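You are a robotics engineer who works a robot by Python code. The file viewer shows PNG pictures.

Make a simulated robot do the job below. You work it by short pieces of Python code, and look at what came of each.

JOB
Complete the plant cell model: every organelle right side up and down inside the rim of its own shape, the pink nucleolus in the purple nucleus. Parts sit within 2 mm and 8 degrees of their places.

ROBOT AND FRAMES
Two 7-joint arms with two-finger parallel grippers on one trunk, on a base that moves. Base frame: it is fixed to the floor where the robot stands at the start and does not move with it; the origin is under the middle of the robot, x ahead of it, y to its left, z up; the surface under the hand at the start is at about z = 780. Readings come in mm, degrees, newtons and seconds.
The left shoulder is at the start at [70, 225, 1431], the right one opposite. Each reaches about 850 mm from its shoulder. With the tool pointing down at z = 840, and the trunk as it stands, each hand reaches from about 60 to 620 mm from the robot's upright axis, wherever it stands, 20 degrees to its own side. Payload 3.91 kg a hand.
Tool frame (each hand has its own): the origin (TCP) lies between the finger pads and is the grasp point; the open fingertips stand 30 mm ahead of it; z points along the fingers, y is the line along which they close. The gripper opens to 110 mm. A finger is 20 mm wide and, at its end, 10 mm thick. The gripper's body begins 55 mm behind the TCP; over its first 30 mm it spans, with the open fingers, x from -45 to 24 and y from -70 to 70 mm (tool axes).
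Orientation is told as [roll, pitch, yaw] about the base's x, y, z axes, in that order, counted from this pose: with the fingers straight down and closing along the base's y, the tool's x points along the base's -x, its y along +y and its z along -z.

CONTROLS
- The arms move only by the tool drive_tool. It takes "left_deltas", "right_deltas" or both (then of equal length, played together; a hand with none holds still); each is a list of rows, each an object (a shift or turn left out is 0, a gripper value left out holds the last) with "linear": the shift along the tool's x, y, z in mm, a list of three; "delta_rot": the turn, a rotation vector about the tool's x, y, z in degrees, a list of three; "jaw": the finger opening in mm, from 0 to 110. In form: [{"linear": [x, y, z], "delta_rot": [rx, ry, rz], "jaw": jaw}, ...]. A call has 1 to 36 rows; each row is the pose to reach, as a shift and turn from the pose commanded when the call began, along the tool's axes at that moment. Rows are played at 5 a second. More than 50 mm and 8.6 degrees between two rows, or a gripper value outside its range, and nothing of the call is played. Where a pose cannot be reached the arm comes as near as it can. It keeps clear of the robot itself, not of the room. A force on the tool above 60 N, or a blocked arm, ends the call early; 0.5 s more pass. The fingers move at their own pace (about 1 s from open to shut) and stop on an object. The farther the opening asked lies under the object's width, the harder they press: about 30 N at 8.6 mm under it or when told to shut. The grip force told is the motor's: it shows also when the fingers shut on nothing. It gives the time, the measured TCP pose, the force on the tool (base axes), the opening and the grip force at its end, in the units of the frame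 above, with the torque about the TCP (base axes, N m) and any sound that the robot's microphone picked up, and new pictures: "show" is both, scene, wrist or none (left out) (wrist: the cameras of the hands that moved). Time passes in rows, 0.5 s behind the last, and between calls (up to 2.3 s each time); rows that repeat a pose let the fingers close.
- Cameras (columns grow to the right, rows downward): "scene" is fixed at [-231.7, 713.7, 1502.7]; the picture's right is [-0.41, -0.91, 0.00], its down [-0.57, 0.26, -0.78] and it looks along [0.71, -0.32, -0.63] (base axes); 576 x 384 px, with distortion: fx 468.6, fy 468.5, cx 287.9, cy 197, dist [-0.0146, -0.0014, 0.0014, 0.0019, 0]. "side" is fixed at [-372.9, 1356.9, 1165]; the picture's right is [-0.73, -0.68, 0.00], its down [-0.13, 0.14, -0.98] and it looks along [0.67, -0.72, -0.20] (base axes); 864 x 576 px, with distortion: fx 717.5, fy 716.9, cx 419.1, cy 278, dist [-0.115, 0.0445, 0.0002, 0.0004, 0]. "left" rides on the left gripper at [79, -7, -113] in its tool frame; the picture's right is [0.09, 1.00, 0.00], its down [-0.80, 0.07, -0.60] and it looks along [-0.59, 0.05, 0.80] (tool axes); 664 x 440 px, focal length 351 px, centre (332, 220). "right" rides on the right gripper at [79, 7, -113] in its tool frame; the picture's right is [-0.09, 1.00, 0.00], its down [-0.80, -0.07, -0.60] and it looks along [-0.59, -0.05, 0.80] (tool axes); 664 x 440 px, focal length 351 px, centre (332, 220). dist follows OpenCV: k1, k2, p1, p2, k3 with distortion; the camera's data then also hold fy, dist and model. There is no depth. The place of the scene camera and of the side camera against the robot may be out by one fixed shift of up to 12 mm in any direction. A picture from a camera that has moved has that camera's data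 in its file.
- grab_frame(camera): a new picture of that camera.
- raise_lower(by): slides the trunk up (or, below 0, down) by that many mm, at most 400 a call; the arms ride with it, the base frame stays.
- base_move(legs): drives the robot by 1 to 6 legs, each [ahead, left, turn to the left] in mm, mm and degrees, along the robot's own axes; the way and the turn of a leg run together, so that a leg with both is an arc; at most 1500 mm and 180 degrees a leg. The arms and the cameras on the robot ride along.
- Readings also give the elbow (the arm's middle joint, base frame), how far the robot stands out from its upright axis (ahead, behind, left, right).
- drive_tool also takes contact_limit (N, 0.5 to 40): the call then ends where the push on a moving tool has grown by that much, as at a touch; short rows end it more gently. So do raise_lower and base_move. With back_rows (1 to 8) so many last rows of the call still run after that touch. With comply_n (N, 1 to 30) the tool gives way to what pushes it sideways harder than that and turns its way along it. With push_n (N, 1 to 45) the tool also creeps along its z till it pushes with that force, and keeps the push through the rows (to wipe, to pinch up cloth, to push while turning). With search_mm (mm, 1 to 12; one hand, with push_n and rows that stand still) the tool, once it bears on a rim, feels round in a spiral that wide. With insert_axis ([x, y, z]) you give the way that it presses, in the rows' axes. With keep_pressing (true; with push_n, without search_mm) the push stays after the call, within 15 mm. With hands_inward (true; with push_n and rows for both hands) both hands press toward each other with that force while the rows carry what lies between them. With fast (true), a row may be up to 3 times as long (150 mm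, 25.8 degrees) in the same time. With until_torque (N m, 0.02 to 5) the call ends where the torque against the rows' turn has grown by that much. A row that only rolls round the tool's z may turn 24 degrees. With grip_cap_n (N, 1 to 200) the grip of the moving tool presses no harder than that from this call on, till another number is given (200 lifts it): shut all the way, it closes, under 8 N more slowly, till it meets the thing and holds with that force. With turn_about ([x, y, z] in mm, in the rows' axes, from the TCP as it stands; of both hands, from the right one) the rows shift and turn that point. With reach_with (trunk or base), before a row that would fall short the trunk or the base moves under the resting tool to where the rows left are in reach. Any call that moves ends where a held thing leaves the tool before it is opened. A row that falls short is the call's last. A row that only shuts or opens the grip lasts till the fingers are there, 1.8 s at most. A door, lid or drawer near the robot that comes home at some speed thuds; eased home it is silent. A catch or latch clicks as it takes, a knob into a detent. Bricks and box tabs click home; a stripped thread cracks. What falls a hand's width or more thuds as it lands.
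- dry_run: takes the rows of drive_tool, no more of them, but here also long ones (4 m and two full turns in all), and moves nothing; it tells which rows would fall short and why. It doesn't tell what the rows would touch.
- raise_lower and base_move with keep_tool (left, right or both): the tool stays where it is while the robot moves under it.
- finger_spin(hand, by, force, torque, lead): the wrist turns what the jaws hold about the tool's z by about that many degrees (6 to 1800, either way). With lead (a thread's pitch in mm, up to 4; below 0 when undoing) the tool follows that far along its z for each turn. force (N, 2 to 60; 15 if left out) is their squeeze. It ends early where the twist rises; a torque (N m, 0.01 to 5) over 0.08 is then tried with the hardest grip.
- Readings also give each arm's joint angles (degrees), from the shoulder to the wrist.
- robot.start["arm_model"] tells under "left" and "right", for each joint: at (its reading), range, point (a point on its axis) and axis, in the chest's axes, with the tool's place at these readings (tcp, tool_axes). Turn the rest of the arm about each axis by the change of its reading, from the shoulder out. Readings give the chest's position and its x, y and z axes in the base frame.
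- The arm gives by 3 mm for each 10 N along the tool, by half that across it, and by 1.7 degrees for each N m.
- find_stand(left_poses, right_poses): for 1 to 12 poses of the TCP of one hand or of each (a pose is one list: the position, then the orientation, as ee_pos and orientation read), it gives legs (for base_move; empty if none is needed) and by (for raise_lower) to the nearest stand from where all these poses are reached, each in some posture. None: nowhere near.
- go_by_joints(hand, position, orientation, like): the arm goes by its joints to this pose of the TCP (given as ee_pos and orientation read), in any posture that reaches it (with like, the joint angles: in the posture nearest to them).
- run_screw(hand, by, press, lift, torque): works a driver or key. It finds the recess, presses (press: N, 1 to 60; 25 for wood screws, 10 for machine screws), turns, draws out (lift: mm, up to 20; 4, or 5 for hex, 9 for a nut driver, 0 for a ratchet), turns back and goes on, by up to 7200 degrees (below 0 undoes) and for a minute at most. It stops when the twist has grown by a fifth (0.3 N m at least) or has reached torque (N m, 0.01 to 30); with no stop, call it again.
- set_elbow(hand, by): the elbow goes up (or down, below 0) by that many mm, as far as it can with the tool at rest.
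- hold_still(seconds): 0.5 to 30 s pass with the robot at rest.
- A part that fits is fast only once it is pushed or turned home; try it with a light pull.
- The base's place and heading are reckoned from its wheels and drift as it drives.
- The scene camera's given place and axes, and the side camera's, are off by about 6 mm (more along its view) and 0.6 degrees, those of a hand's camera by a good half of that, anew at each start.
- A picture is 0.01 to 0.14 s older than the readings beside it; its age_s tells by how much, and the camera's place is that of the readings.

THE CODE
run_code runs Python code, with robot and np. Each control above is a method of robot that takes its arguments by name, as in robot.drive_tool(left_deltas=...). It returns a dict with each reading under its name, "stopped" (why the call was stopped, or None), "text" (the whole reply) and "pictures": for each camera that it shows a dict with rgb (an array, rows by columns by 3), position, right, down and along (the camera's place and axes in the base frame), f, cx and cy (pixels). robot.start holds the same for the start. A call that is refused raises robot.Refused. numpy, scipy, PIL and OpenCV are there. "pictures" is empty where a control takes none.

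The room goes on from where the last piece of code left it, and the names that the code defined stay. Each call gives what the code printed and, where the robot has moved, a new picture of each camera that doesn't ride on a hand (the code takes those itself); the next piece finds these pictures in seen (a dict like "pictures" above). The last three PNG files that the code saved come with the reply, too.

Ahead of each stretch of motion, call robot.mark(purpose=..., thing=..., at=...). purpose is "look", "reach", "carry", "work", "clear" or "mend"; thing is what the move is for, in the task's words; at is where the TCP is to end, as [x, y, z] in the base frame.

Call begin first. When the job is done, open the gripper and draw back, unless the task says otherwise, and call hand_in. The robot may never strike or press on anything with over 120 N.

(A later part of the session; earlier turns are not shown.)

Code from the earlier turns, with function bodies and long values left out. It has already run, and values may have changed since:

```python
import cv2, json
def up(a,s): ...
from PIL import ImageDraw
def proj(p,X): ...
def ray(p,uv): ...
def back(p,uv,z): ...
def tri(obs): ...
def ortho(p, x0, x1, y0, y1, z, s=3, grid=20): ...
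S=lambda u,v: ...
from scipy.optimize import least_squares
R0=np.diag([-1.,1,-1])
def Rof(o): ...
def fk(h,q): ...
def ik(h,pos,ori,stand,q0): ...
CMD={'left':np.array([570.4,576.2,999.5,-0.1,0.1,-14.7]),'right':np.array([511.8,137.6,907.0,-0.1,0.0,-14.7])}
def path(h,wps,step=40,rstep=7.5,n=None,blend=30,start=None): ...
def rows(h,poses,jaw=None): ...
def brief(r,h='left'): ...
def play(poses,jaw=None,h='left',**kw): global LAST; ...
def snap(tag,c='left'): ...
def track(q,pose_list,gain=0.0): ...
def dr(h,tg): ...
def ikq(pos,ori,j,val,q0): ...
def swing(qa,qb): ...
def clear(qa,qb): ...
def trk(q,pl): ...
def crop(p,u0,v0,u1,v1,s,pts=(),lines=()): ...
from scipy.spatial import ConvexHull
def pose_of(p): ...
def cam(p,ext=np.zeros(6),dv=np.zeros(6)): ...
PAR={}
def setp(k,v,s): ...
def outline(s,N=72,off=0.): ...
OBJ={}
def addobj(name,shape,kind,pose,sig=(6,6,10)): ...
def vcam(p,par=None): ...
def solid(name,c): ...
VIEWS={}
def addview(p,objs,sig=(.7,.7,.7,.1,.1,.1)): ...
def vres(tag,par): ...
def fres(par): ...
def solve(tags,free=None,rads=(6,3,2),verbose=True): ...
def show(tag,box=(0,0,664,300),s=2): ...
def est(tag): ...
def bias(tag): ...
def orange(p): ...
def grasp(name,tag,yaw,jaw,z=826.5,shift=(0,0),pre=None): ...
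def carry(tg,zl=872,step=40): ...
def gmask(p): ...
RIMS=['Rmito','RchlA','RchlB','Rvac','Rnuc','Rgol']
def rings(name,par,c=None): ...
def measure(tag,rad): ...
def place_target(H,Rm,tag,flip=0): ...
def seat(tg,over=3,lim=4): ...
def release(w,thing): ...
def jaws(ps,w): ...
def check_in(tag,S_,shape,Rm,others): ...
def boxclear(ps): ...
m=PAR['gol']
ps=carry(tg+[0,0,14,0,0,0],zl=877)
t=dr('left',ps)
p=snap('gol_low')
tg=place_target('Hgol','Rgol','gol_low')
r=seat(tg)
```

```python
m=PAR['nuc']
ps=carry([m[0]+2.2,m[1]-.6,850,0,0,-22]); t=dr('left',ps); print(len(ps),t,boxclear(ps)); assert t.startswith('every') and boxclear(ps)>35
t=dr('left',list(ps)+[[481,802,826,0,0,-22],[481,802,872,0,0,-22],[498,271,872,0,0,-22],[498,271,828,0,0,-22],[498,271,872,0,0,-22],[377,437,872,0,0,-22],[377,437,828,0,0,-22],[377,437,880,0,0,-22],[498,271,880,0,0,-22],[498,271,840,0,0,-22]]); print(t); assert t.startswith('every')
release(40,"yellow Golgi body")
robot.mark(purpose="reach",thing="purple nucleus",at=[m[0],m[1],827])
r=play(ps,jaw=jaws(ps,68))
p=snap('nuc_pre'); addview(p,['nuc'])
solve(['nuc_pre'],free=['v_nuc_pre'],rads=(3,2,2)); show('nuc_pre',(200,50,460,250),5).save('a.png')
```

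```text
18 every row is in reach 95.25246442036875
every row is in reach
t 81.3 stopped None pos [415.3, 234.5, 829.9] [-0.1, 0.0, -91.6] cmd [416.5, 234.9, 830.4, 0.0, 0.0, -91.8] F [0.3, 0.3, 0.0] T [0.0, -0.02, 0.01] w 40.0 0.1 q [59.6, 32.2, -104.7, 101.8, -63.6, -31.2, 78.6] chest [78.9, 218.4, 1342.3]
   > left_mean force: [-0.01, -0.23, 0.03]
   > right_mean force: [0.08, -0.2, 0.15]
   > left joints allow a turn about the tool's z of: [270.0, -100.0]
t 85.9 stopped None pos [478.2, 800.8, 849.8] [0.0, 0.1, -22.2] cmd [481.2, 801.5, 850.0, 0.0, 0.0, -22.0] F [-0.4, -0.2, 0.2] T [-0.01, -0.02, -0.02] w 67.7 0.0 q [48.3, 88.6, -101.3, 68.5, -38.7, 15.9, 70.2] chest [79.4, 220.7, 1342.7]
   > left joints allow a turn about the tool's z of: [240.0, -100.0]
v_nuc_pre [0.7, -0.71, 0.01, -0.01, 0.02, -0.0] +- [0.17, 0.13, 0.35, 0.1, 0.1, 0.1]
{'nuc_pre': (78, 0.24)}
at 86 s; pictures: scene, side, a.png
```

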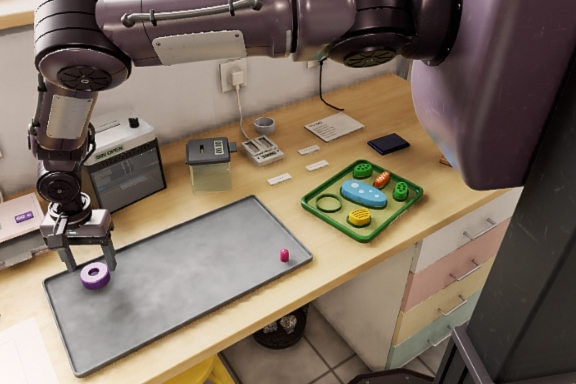

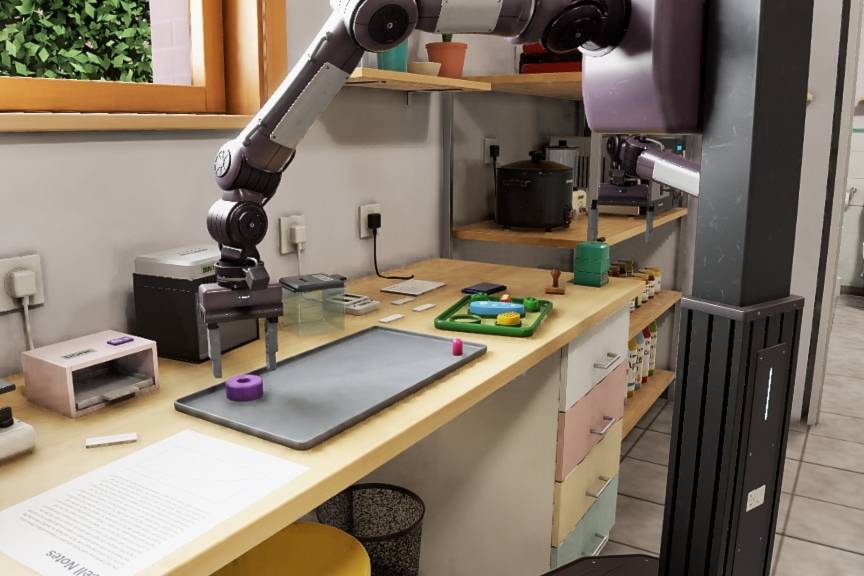

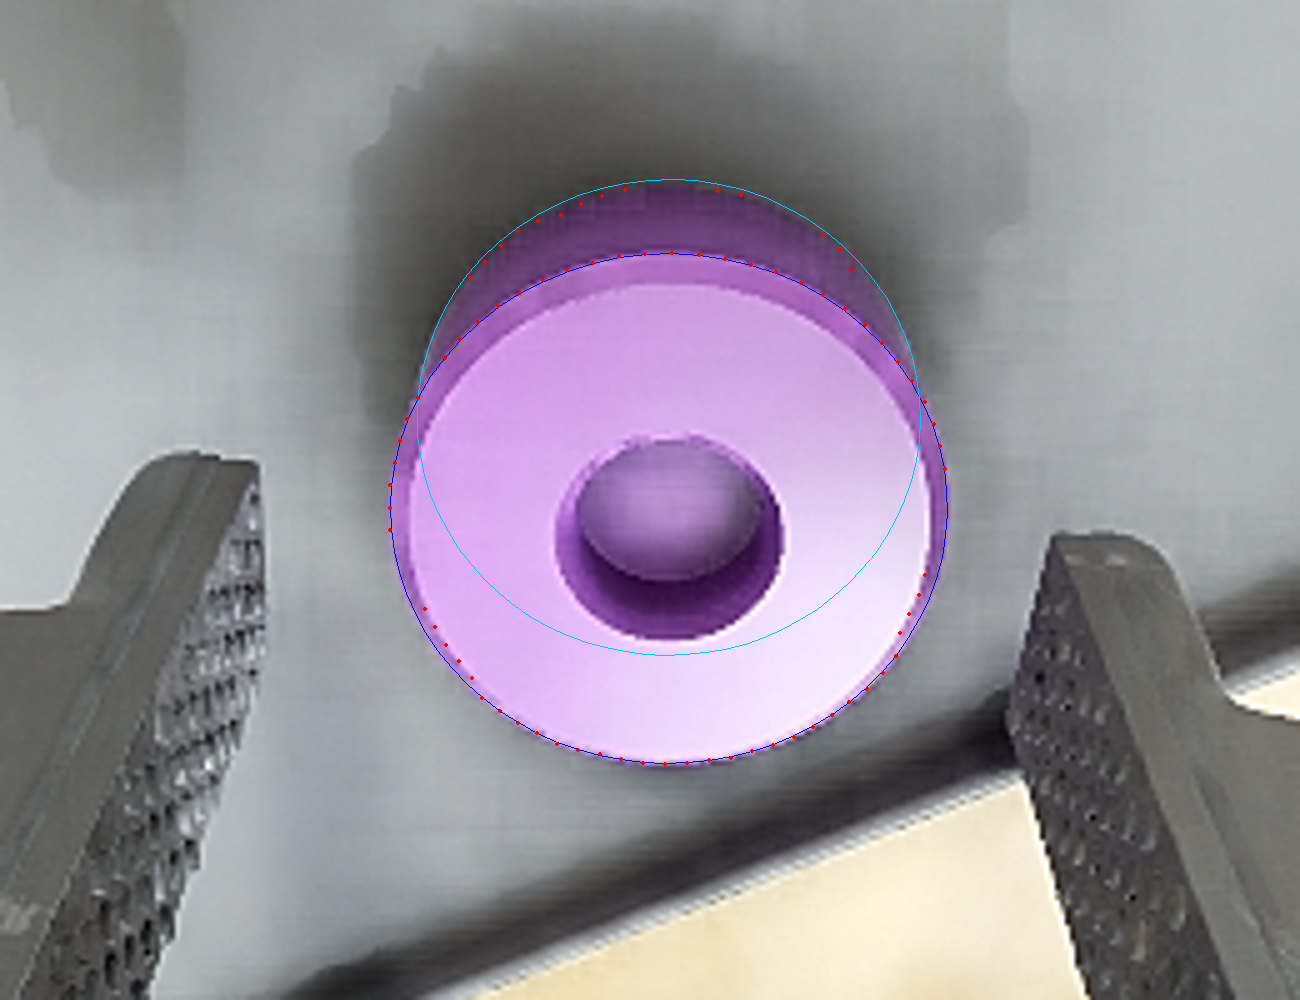

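```python
setp('rim',list(PAR['rim'])+[2.2,24.6,10.9,9.4,14],[1,1,1,1.5,1,1,1,4])
def rings(name,par,c=None):
    shape,kind=OBJ[name]; ps=par[name]; z=par['z']; th=np.radians(ps[2]); R=np.array([[np.cos(th),-np.sin(th)],[np.sin(th),np.cos(th)]]); rm=par['rim']
    spec={'tray':[(0,z[0]+z[1],0),(0,z[0],1)],'set':[(0,z[2]+z[1],0)],'rim':[(rm[1],z[2]+z[3],0),(rm[1],z[2],1),(rm[0],z[2],-1),(rm[2],z[2]+z[3],-1)]}.get(kind)
    if kind=='held': spec=[(0,ps[3],0),(0,ps[3]-z[1],1)]
    if kind=='set' and len(ps)>3: spec=[(0,z[2]+z[1]+ps[3],0)]
    if shape=='nuc' and kind!='rim':
        zt=spec[0][1]; a=par['s_nuc'][:2].mean()
        spec=[(0,zt,1),(rm[4]-a,zt+rm[3],0),(rm[5]-a,zt+rm[3],0),(rm[6]-a,zt+rm[3]-rm[7],-1)]
    out=[]
    for off,zz,side in spec:
        P_,nn=outline(par['s_'+shape],N=120 if shape=='vac' else 72,off=off); X=np.c_[P_@R.T+ps[:2],np.full(len(P_),zz)]; nn=np.c_[nn@R.T,np.zeros(len(P_))]
        if kind=='held':
            M=c['R']@R0; X=X@M.T+c['t']; nn=nn@M.T
        out.append((X,nn,side))
    return out
solve(list(VIEWS),rads=(2.5,2,1.5),verbose=['rim','nuc','s_nuc','v_nuc_pre']); show('nuc_pre',(250,70,420,220),4).save('b.png')
print(est('nuc_pre').round(2).tolist())
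assert np.linalg.norm(est('nuc_pre')[:2]-PAR['nuc'][:2])<3
r=grasp('nuc','nuc_pre',-22,46.5,z=827.0)
p=snap('nuc_grip'); addobj('Hnuc','nuc','held',[0,0,22,-19.7],(2,2,.01,1.)); addview(p,['Hnuc'])
solve(['nuc_grip'],free=['Hnuc'],rads=(2.5,2,2))
assert 50<r['left_width']<56 and r['left_gripper_force']>8
tg=place_target('Hnuc','Rnuc','gol_low')
ps=carry(tg+[0,0,14,0,0,0]); t=dr('left',ps); print(len(ps),t,boxclear(ps),tg); assert t.startswith('every') and boxclear(ps)>35
robot.mark(purpose="carry",thing="purple nucleus",at=tg[:3].round(1).tolist())
r=play(ps)
p=snap('nuc_low'); addview(p,['Hnuc','Svac','Sgol','Smito','SchlB','Rgol','Rnuc','Rvac'])
solve(['nuc_low'],free=['v_nuc_low'],rads=(4,2.5,2),verbose=False)
solve(['nuc_low'],free=['Hnuc'],rads=(2,2))
solve(list(VIEWS),rads=(2,1.5),verbose=['ext','z','Hnuc','Rnuc','v_nuc_low','Sgol','rim'])
tg=place_target('Hnuc','Rnuc','nuc_low'); print((tg-CMD['left']).round(2).tolist())
show('nuc_low').save('a.png')
```

```text
rim [0.87, 5.0, 2.42, 2.37, 24.83, 10.75, 9.0, 12.86] +- [0.04, 0.03, 0.04, 0.17, 0.06, 0.04, 0.31, 0.59]
v_nuc_pre [0.34, -0.73, -0.04, -0.01, 0.0, -0.0] +- [0.35, 0.33, 0.43, 0.1, 0.1, 0.1]
s_nuc [26.68, 26.68, 2.0, -0.0] +- [0.05, 0.05, 0.0, 0.0]
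nuc [478.65, 802.07, 0.0] +- [0.3, 0.32, 0.01]
{'vac_in': (388, 0.13), 'gol_pre': (88, 0.17), 'gol_grip': (62, 0.1), 'gol_low': (321, 0.12), 'gol_in': (297, 0.12), 'nuc_pre': (171, 0.25)}
[478.53, 800.29, 849.51, 0.09, 0.06, -22.22]
t 88.7 stopped None pos [480.5, 802.4, 826.4] [0.0, 0.2, -21.7] cmd [481.3, 803.2, 827.5, 0.0, 0.0, -21.8] F [0.5, -0.6, 1.7] T [0.01, -0.04, -0.03] w 52.9 18.4 q [45.6, 84.4, -102.4, 63.6, -35.3, 18.0, 72.0] chest [79.3, 220.6, 1342.7]
   > left joints allow a turn about the tool's z of: [250.0, -100.0]
Hnuc [-0.6, -0.11, 22.0, -19.52] +- [0.15, 0.07, 0.01, 0.28]
{'nuc_grip': (157, 0.25)}
17 every row is in reach 70.74507163740279 [498.44430061 271.75132725 830.13661899   0.           0.
 -21.90613166]
t 93.1 stopped None pos [497.1, 271.2, 843.3] [-0.1, -0.1, -21.7] cmd [498.4, 271.8, 844.1, 0.0, 0.0, -21.9] F [0.6, -0.4, 0.2] T [0.01, -0.01, 0.0] w 52.9 17.9 q [57.0, 39.7, -92.3, 95.2, -67.2, -27.1, 133.4] chest [80.5, 218.8, 1342.0]
   > left joints allow a turn about the tool's z of: [330.0, -40.0]
Hnuc [-0.66, -0.04, 22.0, -19.42] +- [0.16, 0.08, 0.01, 0.3]
{'nuc_low': (371, 0.21)}
ext [-2.45, 1.31, 1.7, 0.2, -0.23, -0.21] +- [0.22, 0.14, 0.42, 0.04, 0.04, 0.05]
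z [784.92, 22.34, 788.19, 8.63] +- [0.47, 0.06, 0.46, 0.05]
rim [0.87, 5.0, 2.43, 2.45, 24.84, 10.71, 9.35, 13.74] +- [0.04, 0.03, 0.04, 0.15, 0.05, 0.04, 0.26, 0.49]
v_nuc_low [-0.48, 0.42, 0.69, -0.02, 0.01, 0.04] +- [0.25, 0.23, 0.3, 0.09, 0.09, 0.06]
Rnuc [496.49, 271.4, -0.0] +- [0.2, 0.22, 0.01]
Sgol [414.92, 234.58, -2.77] +- [0.23, 0.26, 0.49]
Hnuc [-0.64, -0.07, 22.0, -19.56] +- [0.25, 0.1, 0.01, 0.5]
{'gol_grip': (62, 0.1), 'gol_low': (320, 0.12), 'gol_in': (297, 0.12), 'nuc_pre': (172, 0.27), 'nuc_grip': (155, 0.25), 'nuc_low': (368, 0.19)}
[0.13, -0.29, -14.1, 0.0, 0.0, -0.33]
at 93 s; pictures: scene, side, b.png, a.png
```

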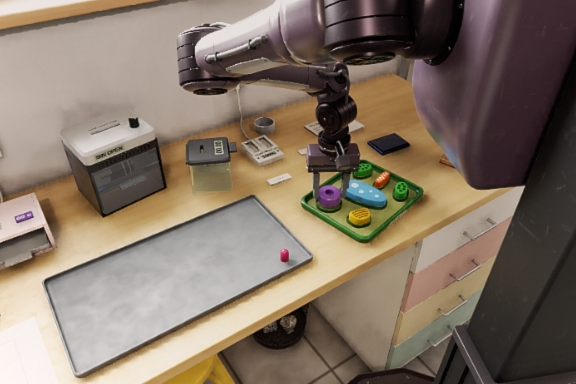

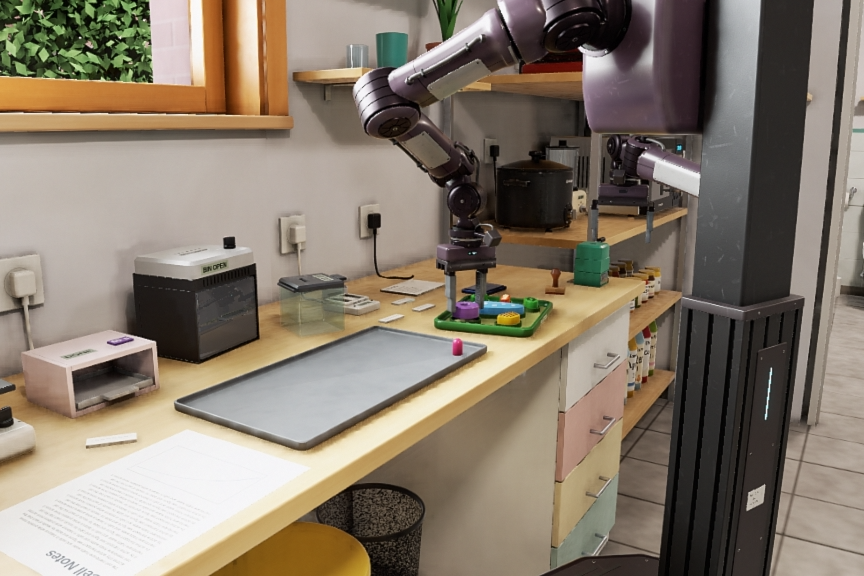

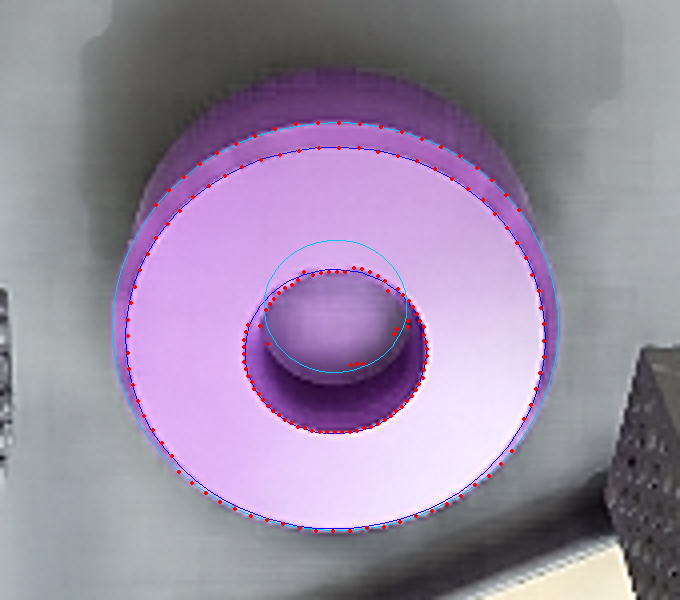

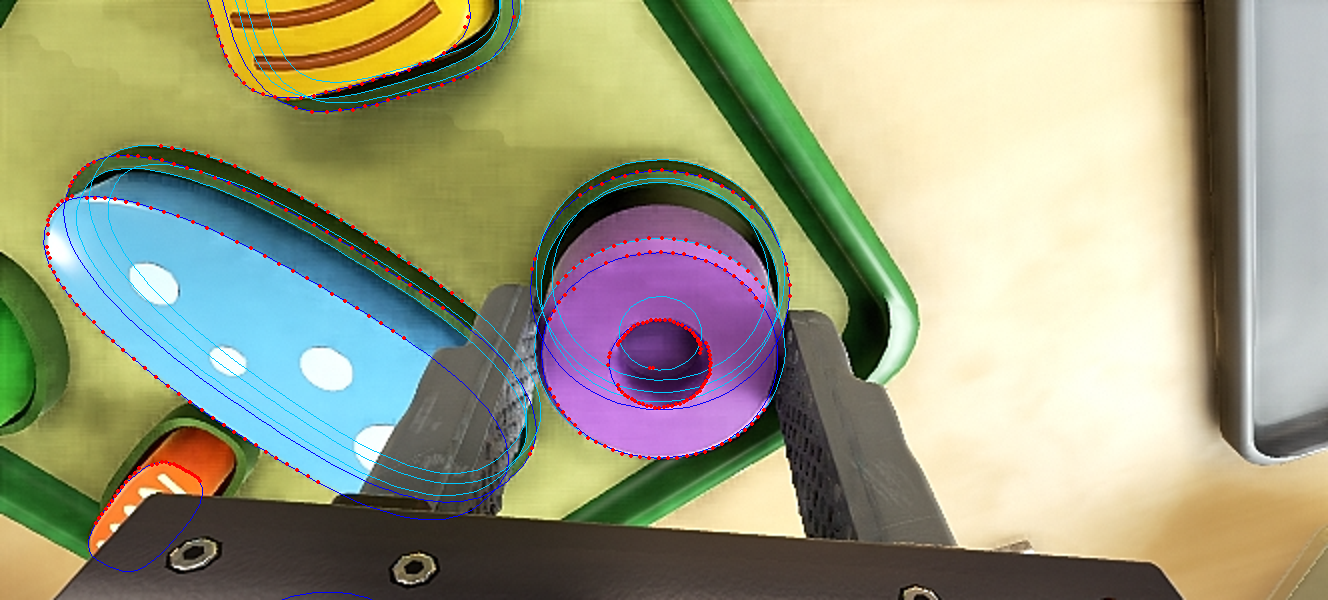

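```python
tg[5]=CMD['left'][5]
r=seat(tg); CMD['left'][2]-=bias('nuc_low')[2]
PAR['rim'][6:8]=[9.6,10.5]
check_in('nuc_in','Snuc','nuc','Rnuc',['Svac','Sgol','Rgol','Rnuc','Rvac']); print(tg[2]+bias('nuc_low')[2])
solve(['chl2_pre','chl2_grip','nuc_pre','nuc_grip'],free=['rim'],rads=(2,1.5))
# nucleolus: silhouette of a domed peg
def pinkpts(p):
    a=cv2.resize(p['rgb'],None,fx=4,fy=4,interpolation=cv2.INTER_CUBIC).astype(float)
    s=(a[...,0]-a[...,1])/(a[...,0]+a[...,1]+20); m=((s>.2)&(a[...,2]>a[...,1])&(a[...,0]>a[...,2]+10)).astype(np.uint8)
    cs,_=cv2.findContours(m,cv2.RETR_EXTERNAL,cv2.CHAIN_APPROX_NONE); c=(max(cs,key=cv2.contourArea)[::4,0]+.5)/4-.5
    gm=gmask(p); ci=np.clip(c.round().astype(int),0,[663,439]); return c[(c[:,1]>2)&(gm[ci[:,1],ci[:,0]]==0)]
def peg(x,y,z0,r_,h,dh):
    t=np.linspace(0,2*np.pi,48,endpoint=False); L=[(r_,0)]+[(r_*np.cos(a),h-dh+dh*np.sin(a)) for a in np.linspace(0,1.5,14)]
    return np.concatenate([np.c_[x+q*np.cos(t),y+q*np.sin(t),np.full(48,z0+zz)] for q,zz in L])
def hulld(uv,pts):
    e=ConvexHull(uv).equations; return (pts@e[:,:2].T+e[:,2]).max(1)
PK={t:pinkpts(VIEWS[t][0]) for t in ['start','mito_far','mito_pre','mito_pre3']}
def fitpeg(x0):
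    s=least_squares(lambda x:np.concatenate([hulld(proj(vcam(VIEWS[t][0]),peg(x[0],x[1],PAR['z'][0],*x[2:])),PK[t]) for t in PK]+[[(x[4]-8)/2]]),x0,loss='soft_l1',f_scale=.5); print(s.x.round(2),np.median(abs(s.fun))); return s.x
PG=fitpeg([376,437,8.7,30,8])
```

```text
t 95.0 stopped stopped in row 7 (left hand): the force on the tool changed by as much as was asked; the commanded pose now lies on the row's line, as far along as the tool got pos [494.4, 270.9, 830.8] [-0.1, -0.1, -21.7] cmd [494.4, 270.9, 830.8, -0.1, -0.1, -21.7] F [-0.5, -0.4, -0.1] T [0.03, 0.02, 0.03] w 52.9 17.6 q [55.7, 39.0, -92.8, 93.1, -65.2, -27.5, 131.6] chest [80.6, 218.7, 1342.0]
   > left joints allow a turn about the tool's z of: [330.0, -50.0]
   > stopped in row 7 (left hand): the force on the tool changed by as much as was asked; the commanded pose now lies on the row's line, as far along as the tool got
v_nuc_in [1.42, 0.12, 0.18, 0.01, -0.0, 0.07] +- [0.09, 0.14, 0.23, 0.08, 0.09, 0.05]
Snuc [498.32, 272.31, -0.0] +- [0.17, 0.16, 0.01]
{'nuc_in': (235, 0.22)}
tcp [496.31, 271.64, 830.51, -0.01, -0.1, -21.69] off [ 1.83  0.91 -0.  ]
830.0849077438936
rim [0.88, 5.01, 2.43, 2.44, 24.82, 10.73, 9.44, 10.28] +- [1.0, 1.0, 1.0, 0.06, 0.04, 0.03, 0.16, 0.31]
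{'chl2_pre': (305, 0.22), 'chl2_grip': (260, 0.19), 'nuc_pre': (192, 0.22), 'nuc_grip': (175, 0.22)}
[378.55 437.28   8.9   29.01  11.79] 0.15359342446166346
at 95 s; pictures: scene, side, a.png
```

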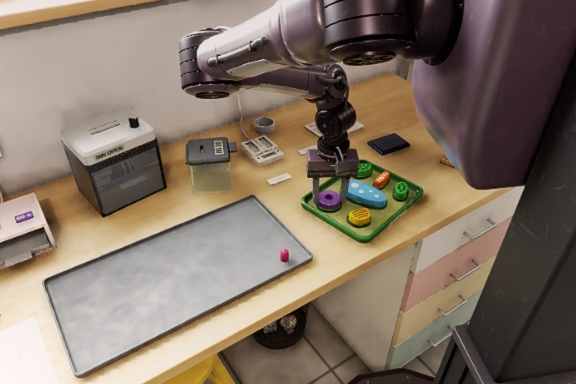

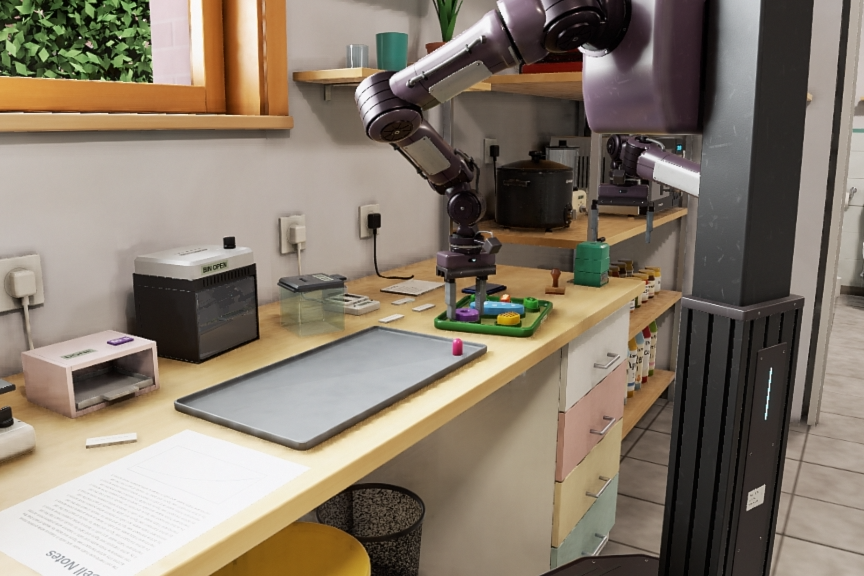

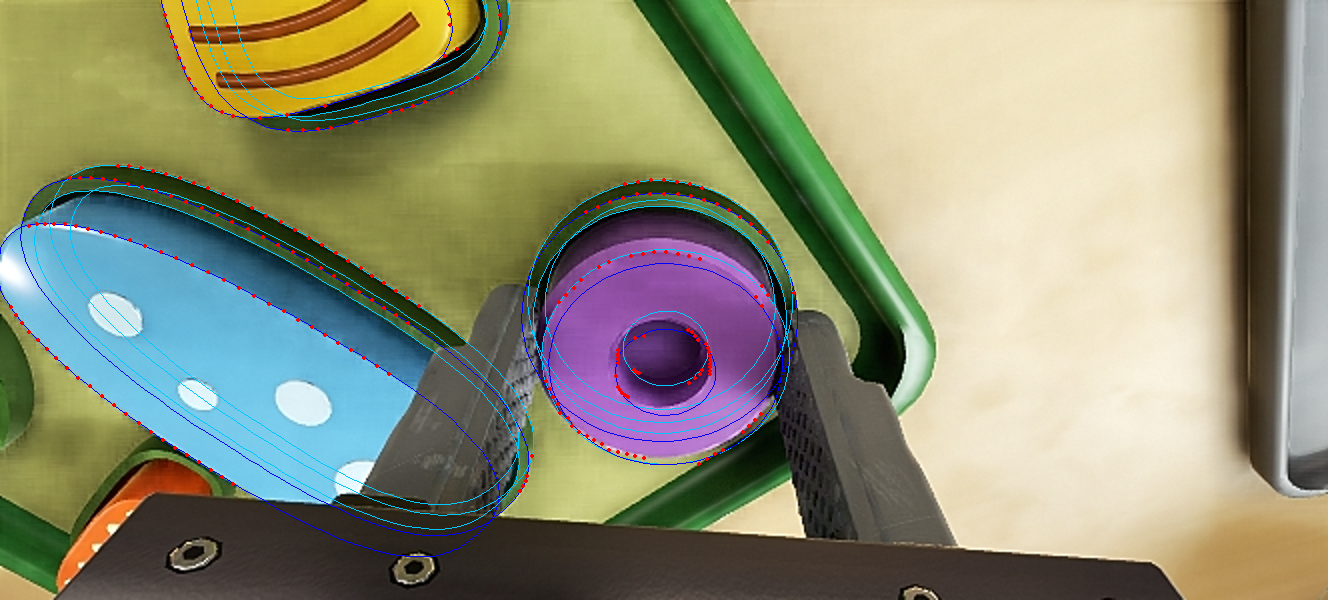

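```python
PAR['Snuc'][:2]=[495.7,271.8]
solve(['nuc_in'],free=['v_nuc_in','Snuc'],rads=(2,1.5)); print((PAR['Snuc']-PAR['Rnuc']).round(2),est('nuc_in').round(2).tolist()); show('nuc_in',(230,70,430,250),4).save('b.png')
assert np.linalg.norm((PAR['Snuc']-PAR['Rnuc'])[:2])<1.3
ps=carry([PG[0]+2.2,PG[1]-.3,854,0,0,-22],zl=874); t=dr('left',ps); print(len(ps),t,boxclear(ps)); assert t.startswith('every') and boxclear(ps)>35
release(60,"purple nucleus")
robot.mark(purpose="reach",thing="pink nucleolus",at=[PG[0],PG[1],827])
r=play(ps,jaw=jaws(ps,33))
p=snap('peg_pre'); addview(p,[]); del VIEWS['peg_pre']; PV={'peg_pre':p}
c=vcam(p); pk=pinkpts(p)
s=least_squares(lambda x:hulld(proj(c,peg(x[0],x[1],PAR['z'][0],*PG[2:])),pk),PG[:2],loss='soft_l1',f_scale=.5); print(s.x,np.median(abs(s.fun)),c['t'],(s.x-c['t'][:2]).round(2)); PXY=s.x
uv=proj(c,peg(*PXY,PAR['z'][0],*PG[2:])); h=uv[ConvexHull(uv).vertices]
crop(p,240,80,430,220,6,pk[::3],[(np.r_[h,h[:1]],(0,0,255))]).save('a.png')
```

```text
v_nuc_in [1.53, 0.15, 0.01, -0.02, 0.04, 0.07] +- [0.08, 0.14, 0.2, 0.08, 0.08, 0.05]
Snuc [495.9, 271.78, -0.0] +- [0.12, 0.14, 0.01]
{'nuc_in': (337, 0.18)}
[-0.59  0.38 -0.  ] [496.42, 271.68, 830.34, -0.07, -0.07, -21.69]
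9 every row is in reach 125.22679546293718
t 95.9 stopped None pos [494.8, 271.0, 830.8] [-0.1, 0.0, -21.7] cmd [498.6, 271.5, 830.8, 0.0, 0.0, -21.9] F [0.2, -0.1, -0.6] T [0.03, -0.03, 0.01] w 60.0 0.0 q [55.7, 39.0, -92.8, 93.0, -65.2, -27.4, 131.4] chest [80.3, 218.7, 1342.0]
   > left_mean force: [-0.46, 0.05, 0.05]
   > right_mean force: [-0.06, -0.03, -0.15]
   > left joints allow a turn about the tool's z of: [330.0, -50.0]
t 98.3 stopped None pos [379.2, 438.0, 854.0] [-0.1, -0.1, -21.7] cmd [380.8, 437.0, 854.0, 0.0, 0.0, -22.0] F [-1.1, 0.1, 0.6] T [0.03, 0.0, -0.02] w 32.9 0.0 q [44.1, 76.8, -95.9, 122.7, -47.8, -33.7, 116.1] chest [78.8, 219.4, 1341.5]
   > left joints allow a turn about the tool's z of: [290.0, -50.0]
[379.78593795 436.91142615] 0.2053874766430681 [379.54391989 437.6911275  854.85170755] [ 0.24 -0.78]
at 98 s; pictures: scene, side, b.png, a.png
```

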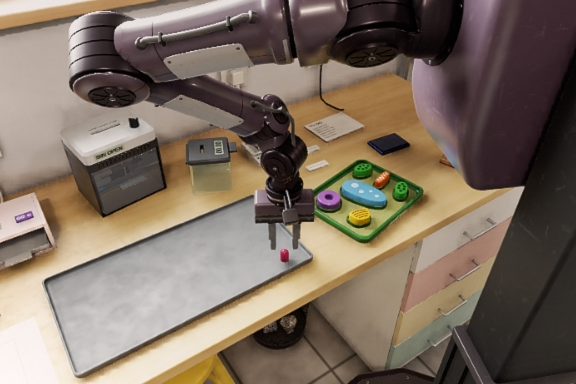

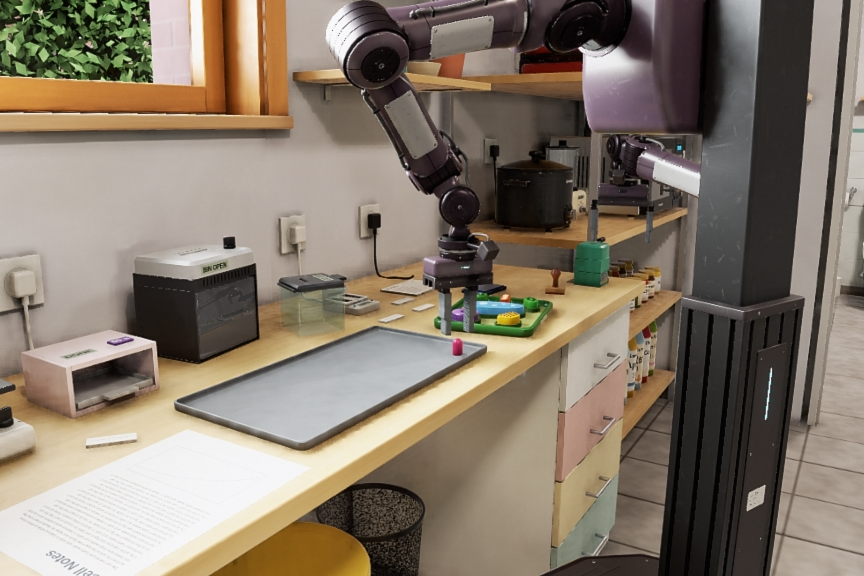

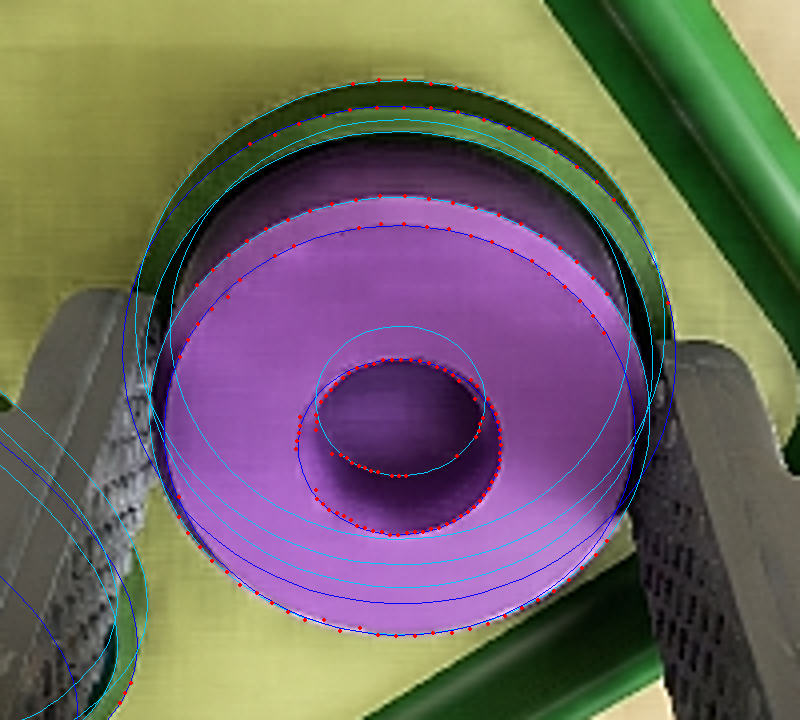

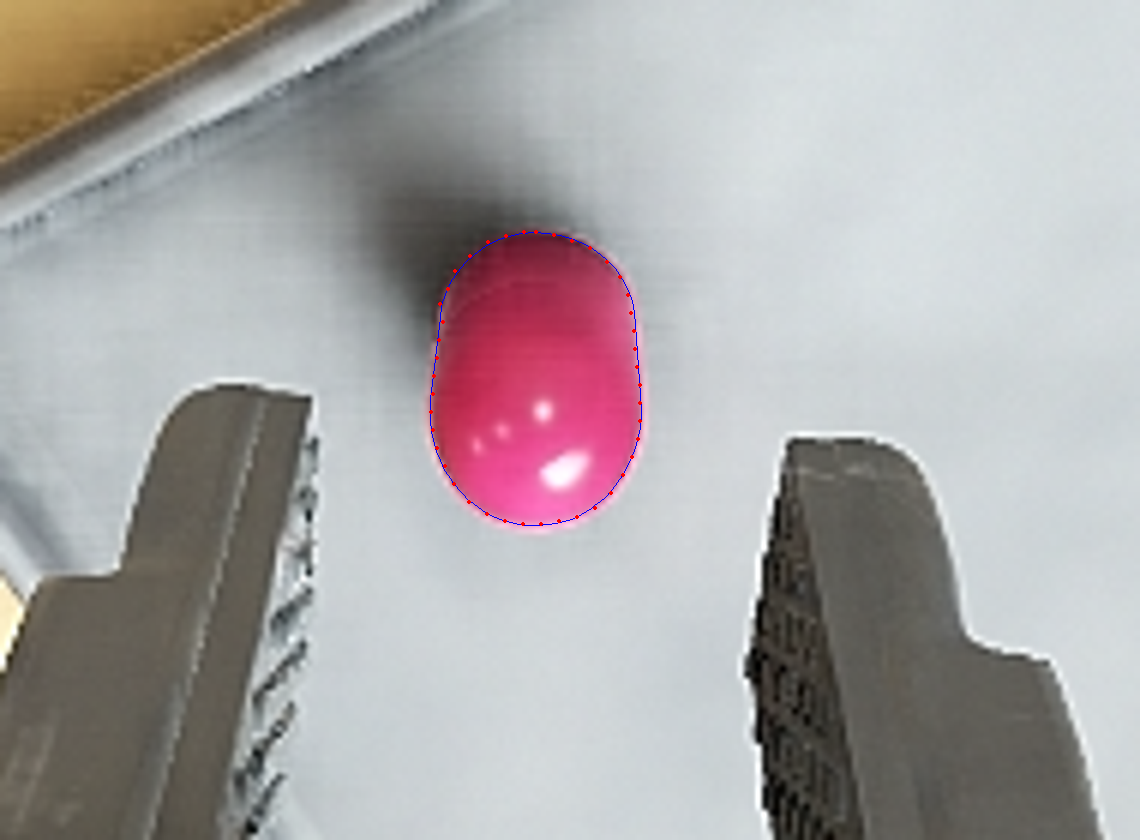

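```python
tg=CMD['left'].copy(); tg[:2]+=[0.0,-0.7]; tg[2]=827.1
ps=path('left',[tg],step=20); r=play(np.r_[ps,[tg]],jaw=[None]*len(ps)+[12])
p=snap('peg_grip'); addview(p,[]); del VIEWS['peg_grip']; c=vcam(p); print(c['t'])
def heldpeg(p,zb):
    c=vcam(p); pk=pinkpts(p); M=c['R']@R0
    s=least_squares(lambda x:hulld(proj(c,peg(x[0],x[1],zb,*PG[2:])@M.T+c['t']),pk),[0,0],loss='soft_l1',f_scale=.5); print('held',s.x.round(2),np.median(abs(s.fun)).round(2))
    uv=proj(c,peg(*s.x,zb,*PG[2:])@M.T+c['t']); h=uv[ConvexHull(uv).vertices]; return s.x,h,pk
ZB=PAR['z'][0]-(c['t'][2]+827.4)/2; HP,hp,pk=heldpeg(p,ZB); print(ZB)
crop(p,260,100,410,220,5,pk[::3],[(np.r_[hp,hp[:1]],(0,0,255))]).save('b.png')
assert 15<r['left_width']<20 and r['left_gripper_force']>8
def peg_target(tag):
    b=bias(tag); c=vcam(VIEWS[tag][0]); M=c['R']@R0; z=PAR['z']; rm=PAR['rim']
    goal=np.r_[PAR['Snuc'][:2],z[2]+z[1]+rm[3]-rm[7]]-M@np.r_[HP,ZB]
    return np.r_[goal-b[:3],0,0,-22]
tg=peg_target('nuc_low'); print(tg)
ps=carry(tg+[0,0,16,0,0,0],zl=880); t=dr('left',ps); print(len(ps),t); assert t.startswith('every')
robot.mark(purpose="carry",thing="pink nucleolus",at=tg[:3].round(1).tolist())
r=play(ps)
p=snap('peg_low'); m_=np.zeros((440,664),np.uint8); cv2.fillConvexPoly(m_,hp.round().astype(np.int32),1); PM=cv2.dilate(m_,np.ones((7,7),np.uint8)); p['extra']=PM
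addview(p,['Snuc','Svac','Sgol','Smito','SchlA','Rgol','Rnuc','Rvac'])
solve(['peg_low'],free=['v_peg_low'],rads=(3,2,2),verbose=False)
solve(['peg_low'],free=['v_peg_low','Snuc'],rads=(2,1.5))
tg=peg_target('peg_low'); print((tg-CMD['left']).round(2).tolist())
I=show('peg_low'); ImageDraw.Draw(I).line([tuple((q+.5)*2) for q in np.r_[hp,hp[:1]]],fill=(255,255,255)); I.save('a.png')
```

```text
t 101.4 stopped None pos [379.2, 436.1, 826.7] [-0.1, 0.0, -22.2] cmd [380.8, 436.3, 827.1, 0.0, 0.0, -22.0] F [-0.3, -0.4, 0.4] T [-0.02, -0.01, 0.02] w 17.2 14.7 q [44.8, 73.3, -100.6, 117.8, -42.8, -33.5, 113.3] chest [78.7, 219.5, 1341.4]
   > left joints allow a turn about the tool's z of: [290.0, -60.0]
[379.30965848 437.01539857 826.86414505]
held [-0.11 -0.14] 0.18
-42.21565674310841
[497.51426962 272.10624779 844.86034674   0.           0.
 -22.        ]
9 every row is in reach
t 103.6 stopped None pos [494.2, 273.0, 859.4] [-0.1, 0.1, -22.2] cmd [497.5, 272.1, 860.9, 0.0, 0.0, -22.0] F [-0.1, 0.1, -0.1] T [-0.02, -0.01, -0.01] w 17.2 14.9 q [57.5, 40.8, -90.7, 97.7, -70.0, -26.9, 134.6] chest [79.8, 219.8, 1341.6]
   > left joints allow a turn about the tool's z of: [330.0, -40.0]
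v_peg_low [0.41, -0.58, 0.45, -0.04, 0.0, 0.02] +- [0.12, 0.12, 0.22, 0.08, 0.08, 0.04]
Snuc [495.92, 271.82, -0.0] +- [0.13, 0.18, 0.01]
{'peg_low': (322, 0.14)}
[1.05, -0.48, -14.7, 0.0, 0.0, 0.0]
at 104 s; pictures: scene, side, b.png, a.png
```

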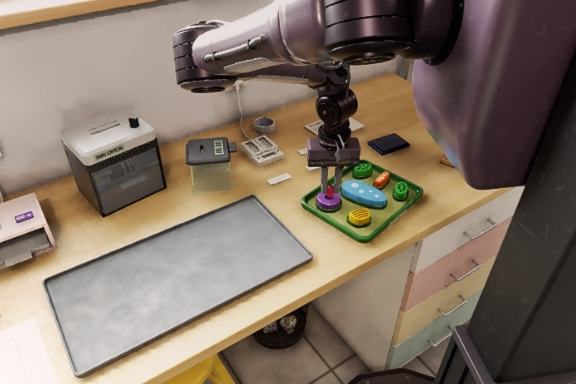

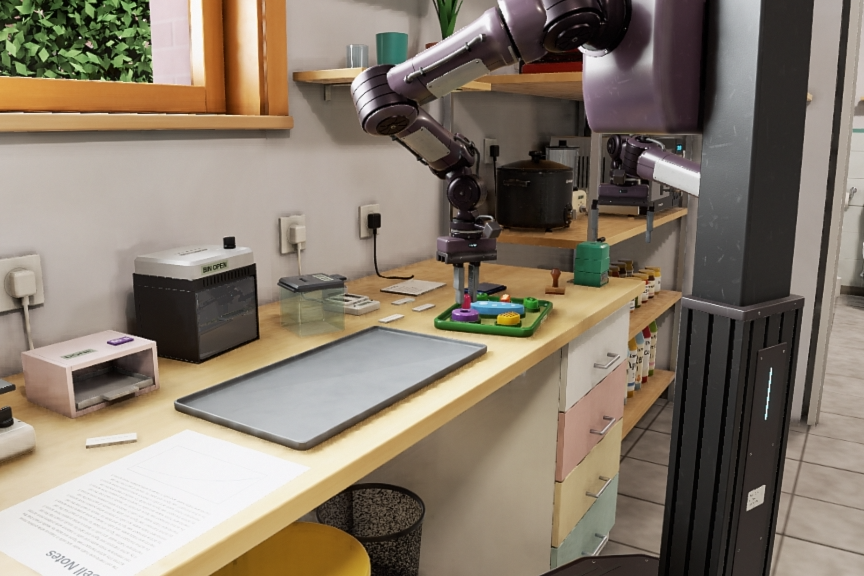

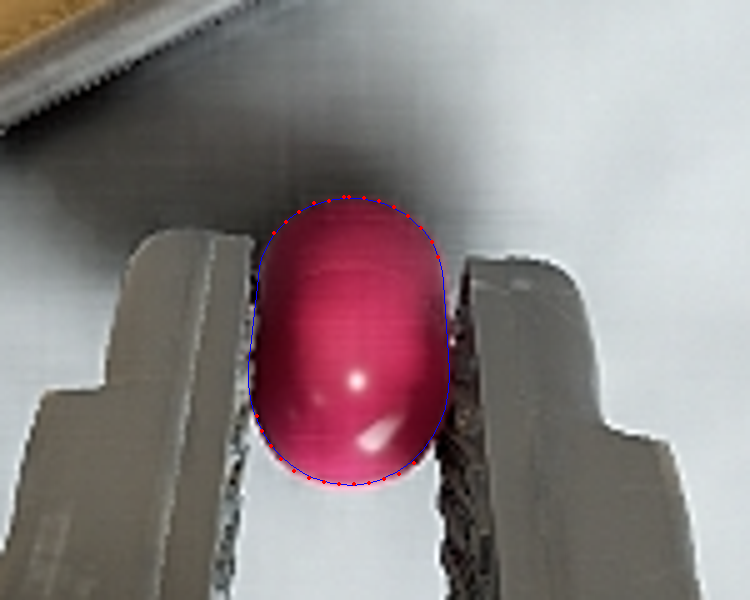

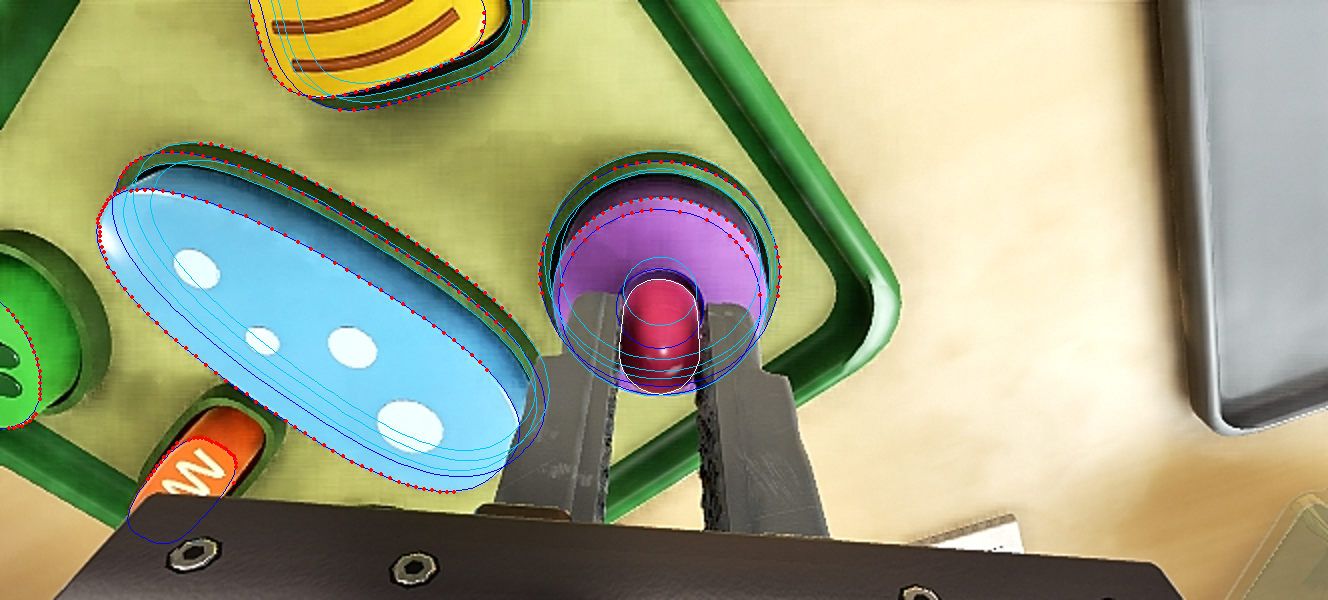

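```python
r=seat(tg); CMD['left'][2]-=bias('peg_low')[2]
p=snap('peg_in'); p['extra']=PM; addview(p,['Snuc','Svac','Sgol','Rgol','Rnuc','Rvac'])
solve(['peg_in'],free=['v_peg_in'],rads=(4,3,2,2)); print(est('peg_in').round(2).tolist(),(tg+bias('peg_low')).round(2).tolist())
crop(p,230,70,430,230,5,(),[(np.r_[hp,hp[:1]],(255,255,255))]).save('b.png'); show('peg_in').save('a.png')
```

```text
t 105.2 stopped None pos [497.4, 271.7, 842.3] [-0.1, 0.1, -22.2] cmd [498.6, 271.6, 843.2, 0.0, 0.0, -22.0] F [-0.6, -0.1, 2.4] T [-0.01, 0.02, 0.02] w 17.2 14.9 q [56.1, 39.7, -91.3, 94.8, -67.4, -27.3, 132.3] chest [79.8, 219.5, 1341.6]
   > left joints allow a turn about the tool's z of: [330.0, -40.0]
v_peg_in [-0.5, -0.3, 0.62, 0.02, 0.07, -0.06] +- [0.09, 0.1, 0.2, 0.08, 0.08, 0.05]
{'peg_in': (267, 0.22)}
[496.5, 271.32, 843.07, -0.11, 0.15, -22.24] [496.18, 271.98, 844.9, -0.15, 0.1, -22.2]
at 105 s; pictures: scene, side, b.png, a.png
```

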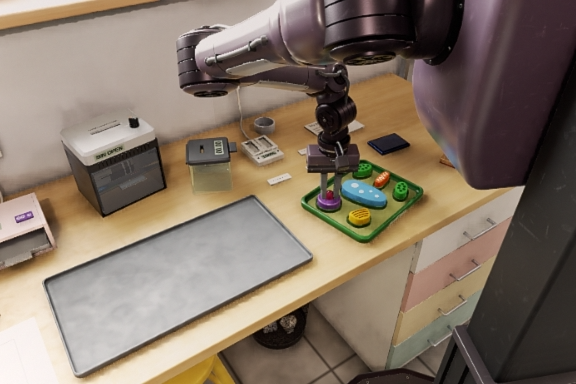

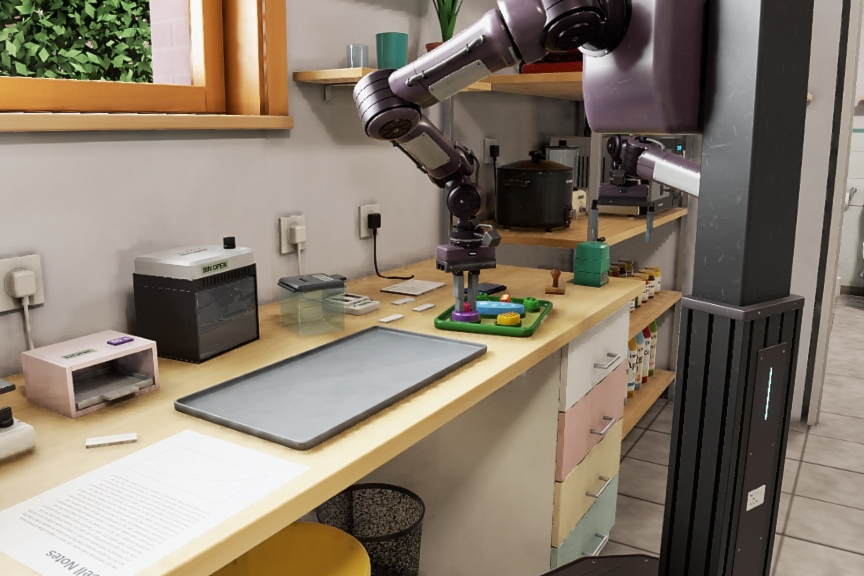

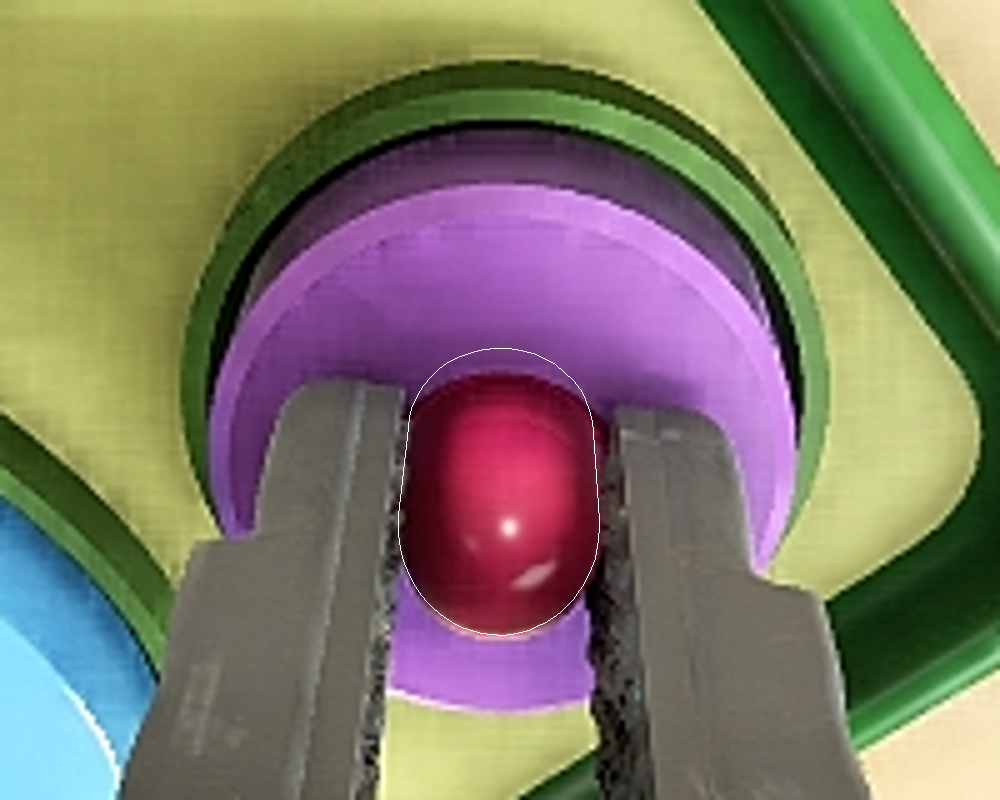

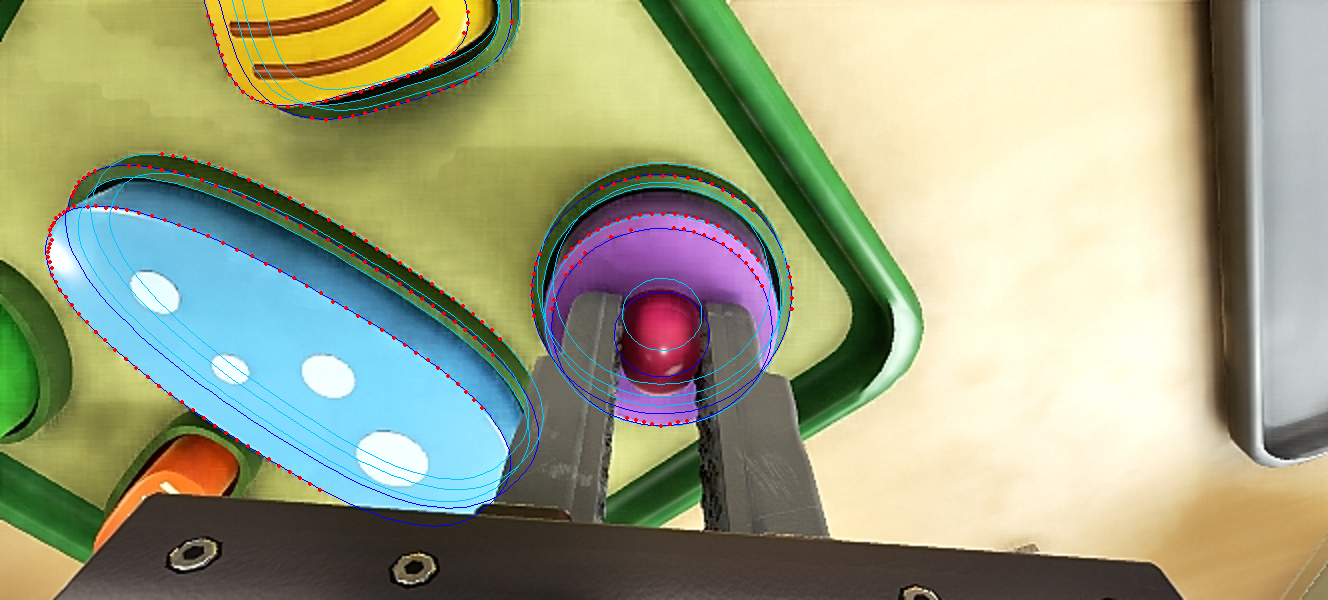

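```python
CMD['left'][2]=843.2
c=CMD['left'].copy(); a=c.copy(); a[2]=895
ps=path('left',[a,[425,265,965,0,0,-22]],blend=22); t=dr('left',ps); print(t); assert t.startswith('every')
release(32,"pink nucleolus")
robot.mark(purpose="clear",thing="plant cell model",at=[425,265,965])
r=play(ps,jaw=[None]+[110]*(len(ps)-1))
p=snap('final'); SET=['Snuc','Svac','Sgol','Smito','SchlA','SchlB']; addview(p,SET+RIMS)
c=vcam(p); uv=proj(c,peg(*PAR['Snuc'][:2],802,*PG[2:])); m_=np.zeros((440,664),np.uint8); cv2.fillConvexPoly(m_,cv2.convexHull(uv.round().astype(np.int32)),1); p['extra']=cv2.dilate(m_,np.ones((5,5),np.uint8))
solve(['final'],free=['v_final'],rads=(3,2,1.5)); solve(['final'],free=['v_final']+SET,rads=(1.5,1.5),verbose=False)
for s_ in SET: print(s_,(PAR[s_]-PAR['R'+s_[1:]]).round(2))
crop(p,60,0,460,250,3).save('a.png'); show('final',(60,0,460,250),3).save('b.png')
q=robot.grab_frame(camera='side')['pictures']['side']; crop(q,420,270,570,350,9).save('c.png'); SF=q
```

```text
every row is in reach
t 106.0 stopped None pos [495.6, 272.5, 842.2] [-0.1, 0.1, -22.2] cmd [498.6, 271.6, 843.2, 0.0, 0.0, -22.0] F [-0.2, -0.4, 0.1] T [-0.01, -0.02, 0.01] w 32.0 0.1 q [56.0, 39.7, -91.3, 94.7, -67.4, -27.3, 132.2] chest [79.9, 219.5, 1341.6]
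   > left_mean force: [0.27, 0.09, 0.67]
   > right_mean force: [-0.08, -0.15, 0.18]
   > left joints allow a turn about the tool's z of: [330.0, -40.0]
t 107.8 stopped None pos [422.3, 264.6, 963.1] [0.1, -0.2, -22.0] cmd [425.0, 265.0, 965.0, 0.0, 0.0, -22.0] F [-0.1, 0.4, 0.9] T [-0.02, -0.03, 0.0] w 109.9 0.1 q [82.3, 40.7, -107.2, 124.1, -74.6, -17.4, 164.6] chest [79.7, 219.5, 1341.1]
   > left joints allow a turn about the tool's z of: [350.0, -10.0]
v_final [-0.18, 0.05, -0.03, -0.01, 0.07, -0.06] +- [0.24, 0.24, 0.34, 0.08, 0.08, 0.05]
{'final': (441, 0.21)}
Snuc [-1.51 -0.01 -0.  ]
Svac [-0.75  0.25 -0.19]
Sgol [-0.53 -0.19  0.26]
Smito [-0.38  0.44 -0.48]
SchlA [-0.31  0.14  0.04]
SchlB [0.48 0.47 0.2 ]
at 108 s; pictures: scene, side, a.png, b.png, c.png
```

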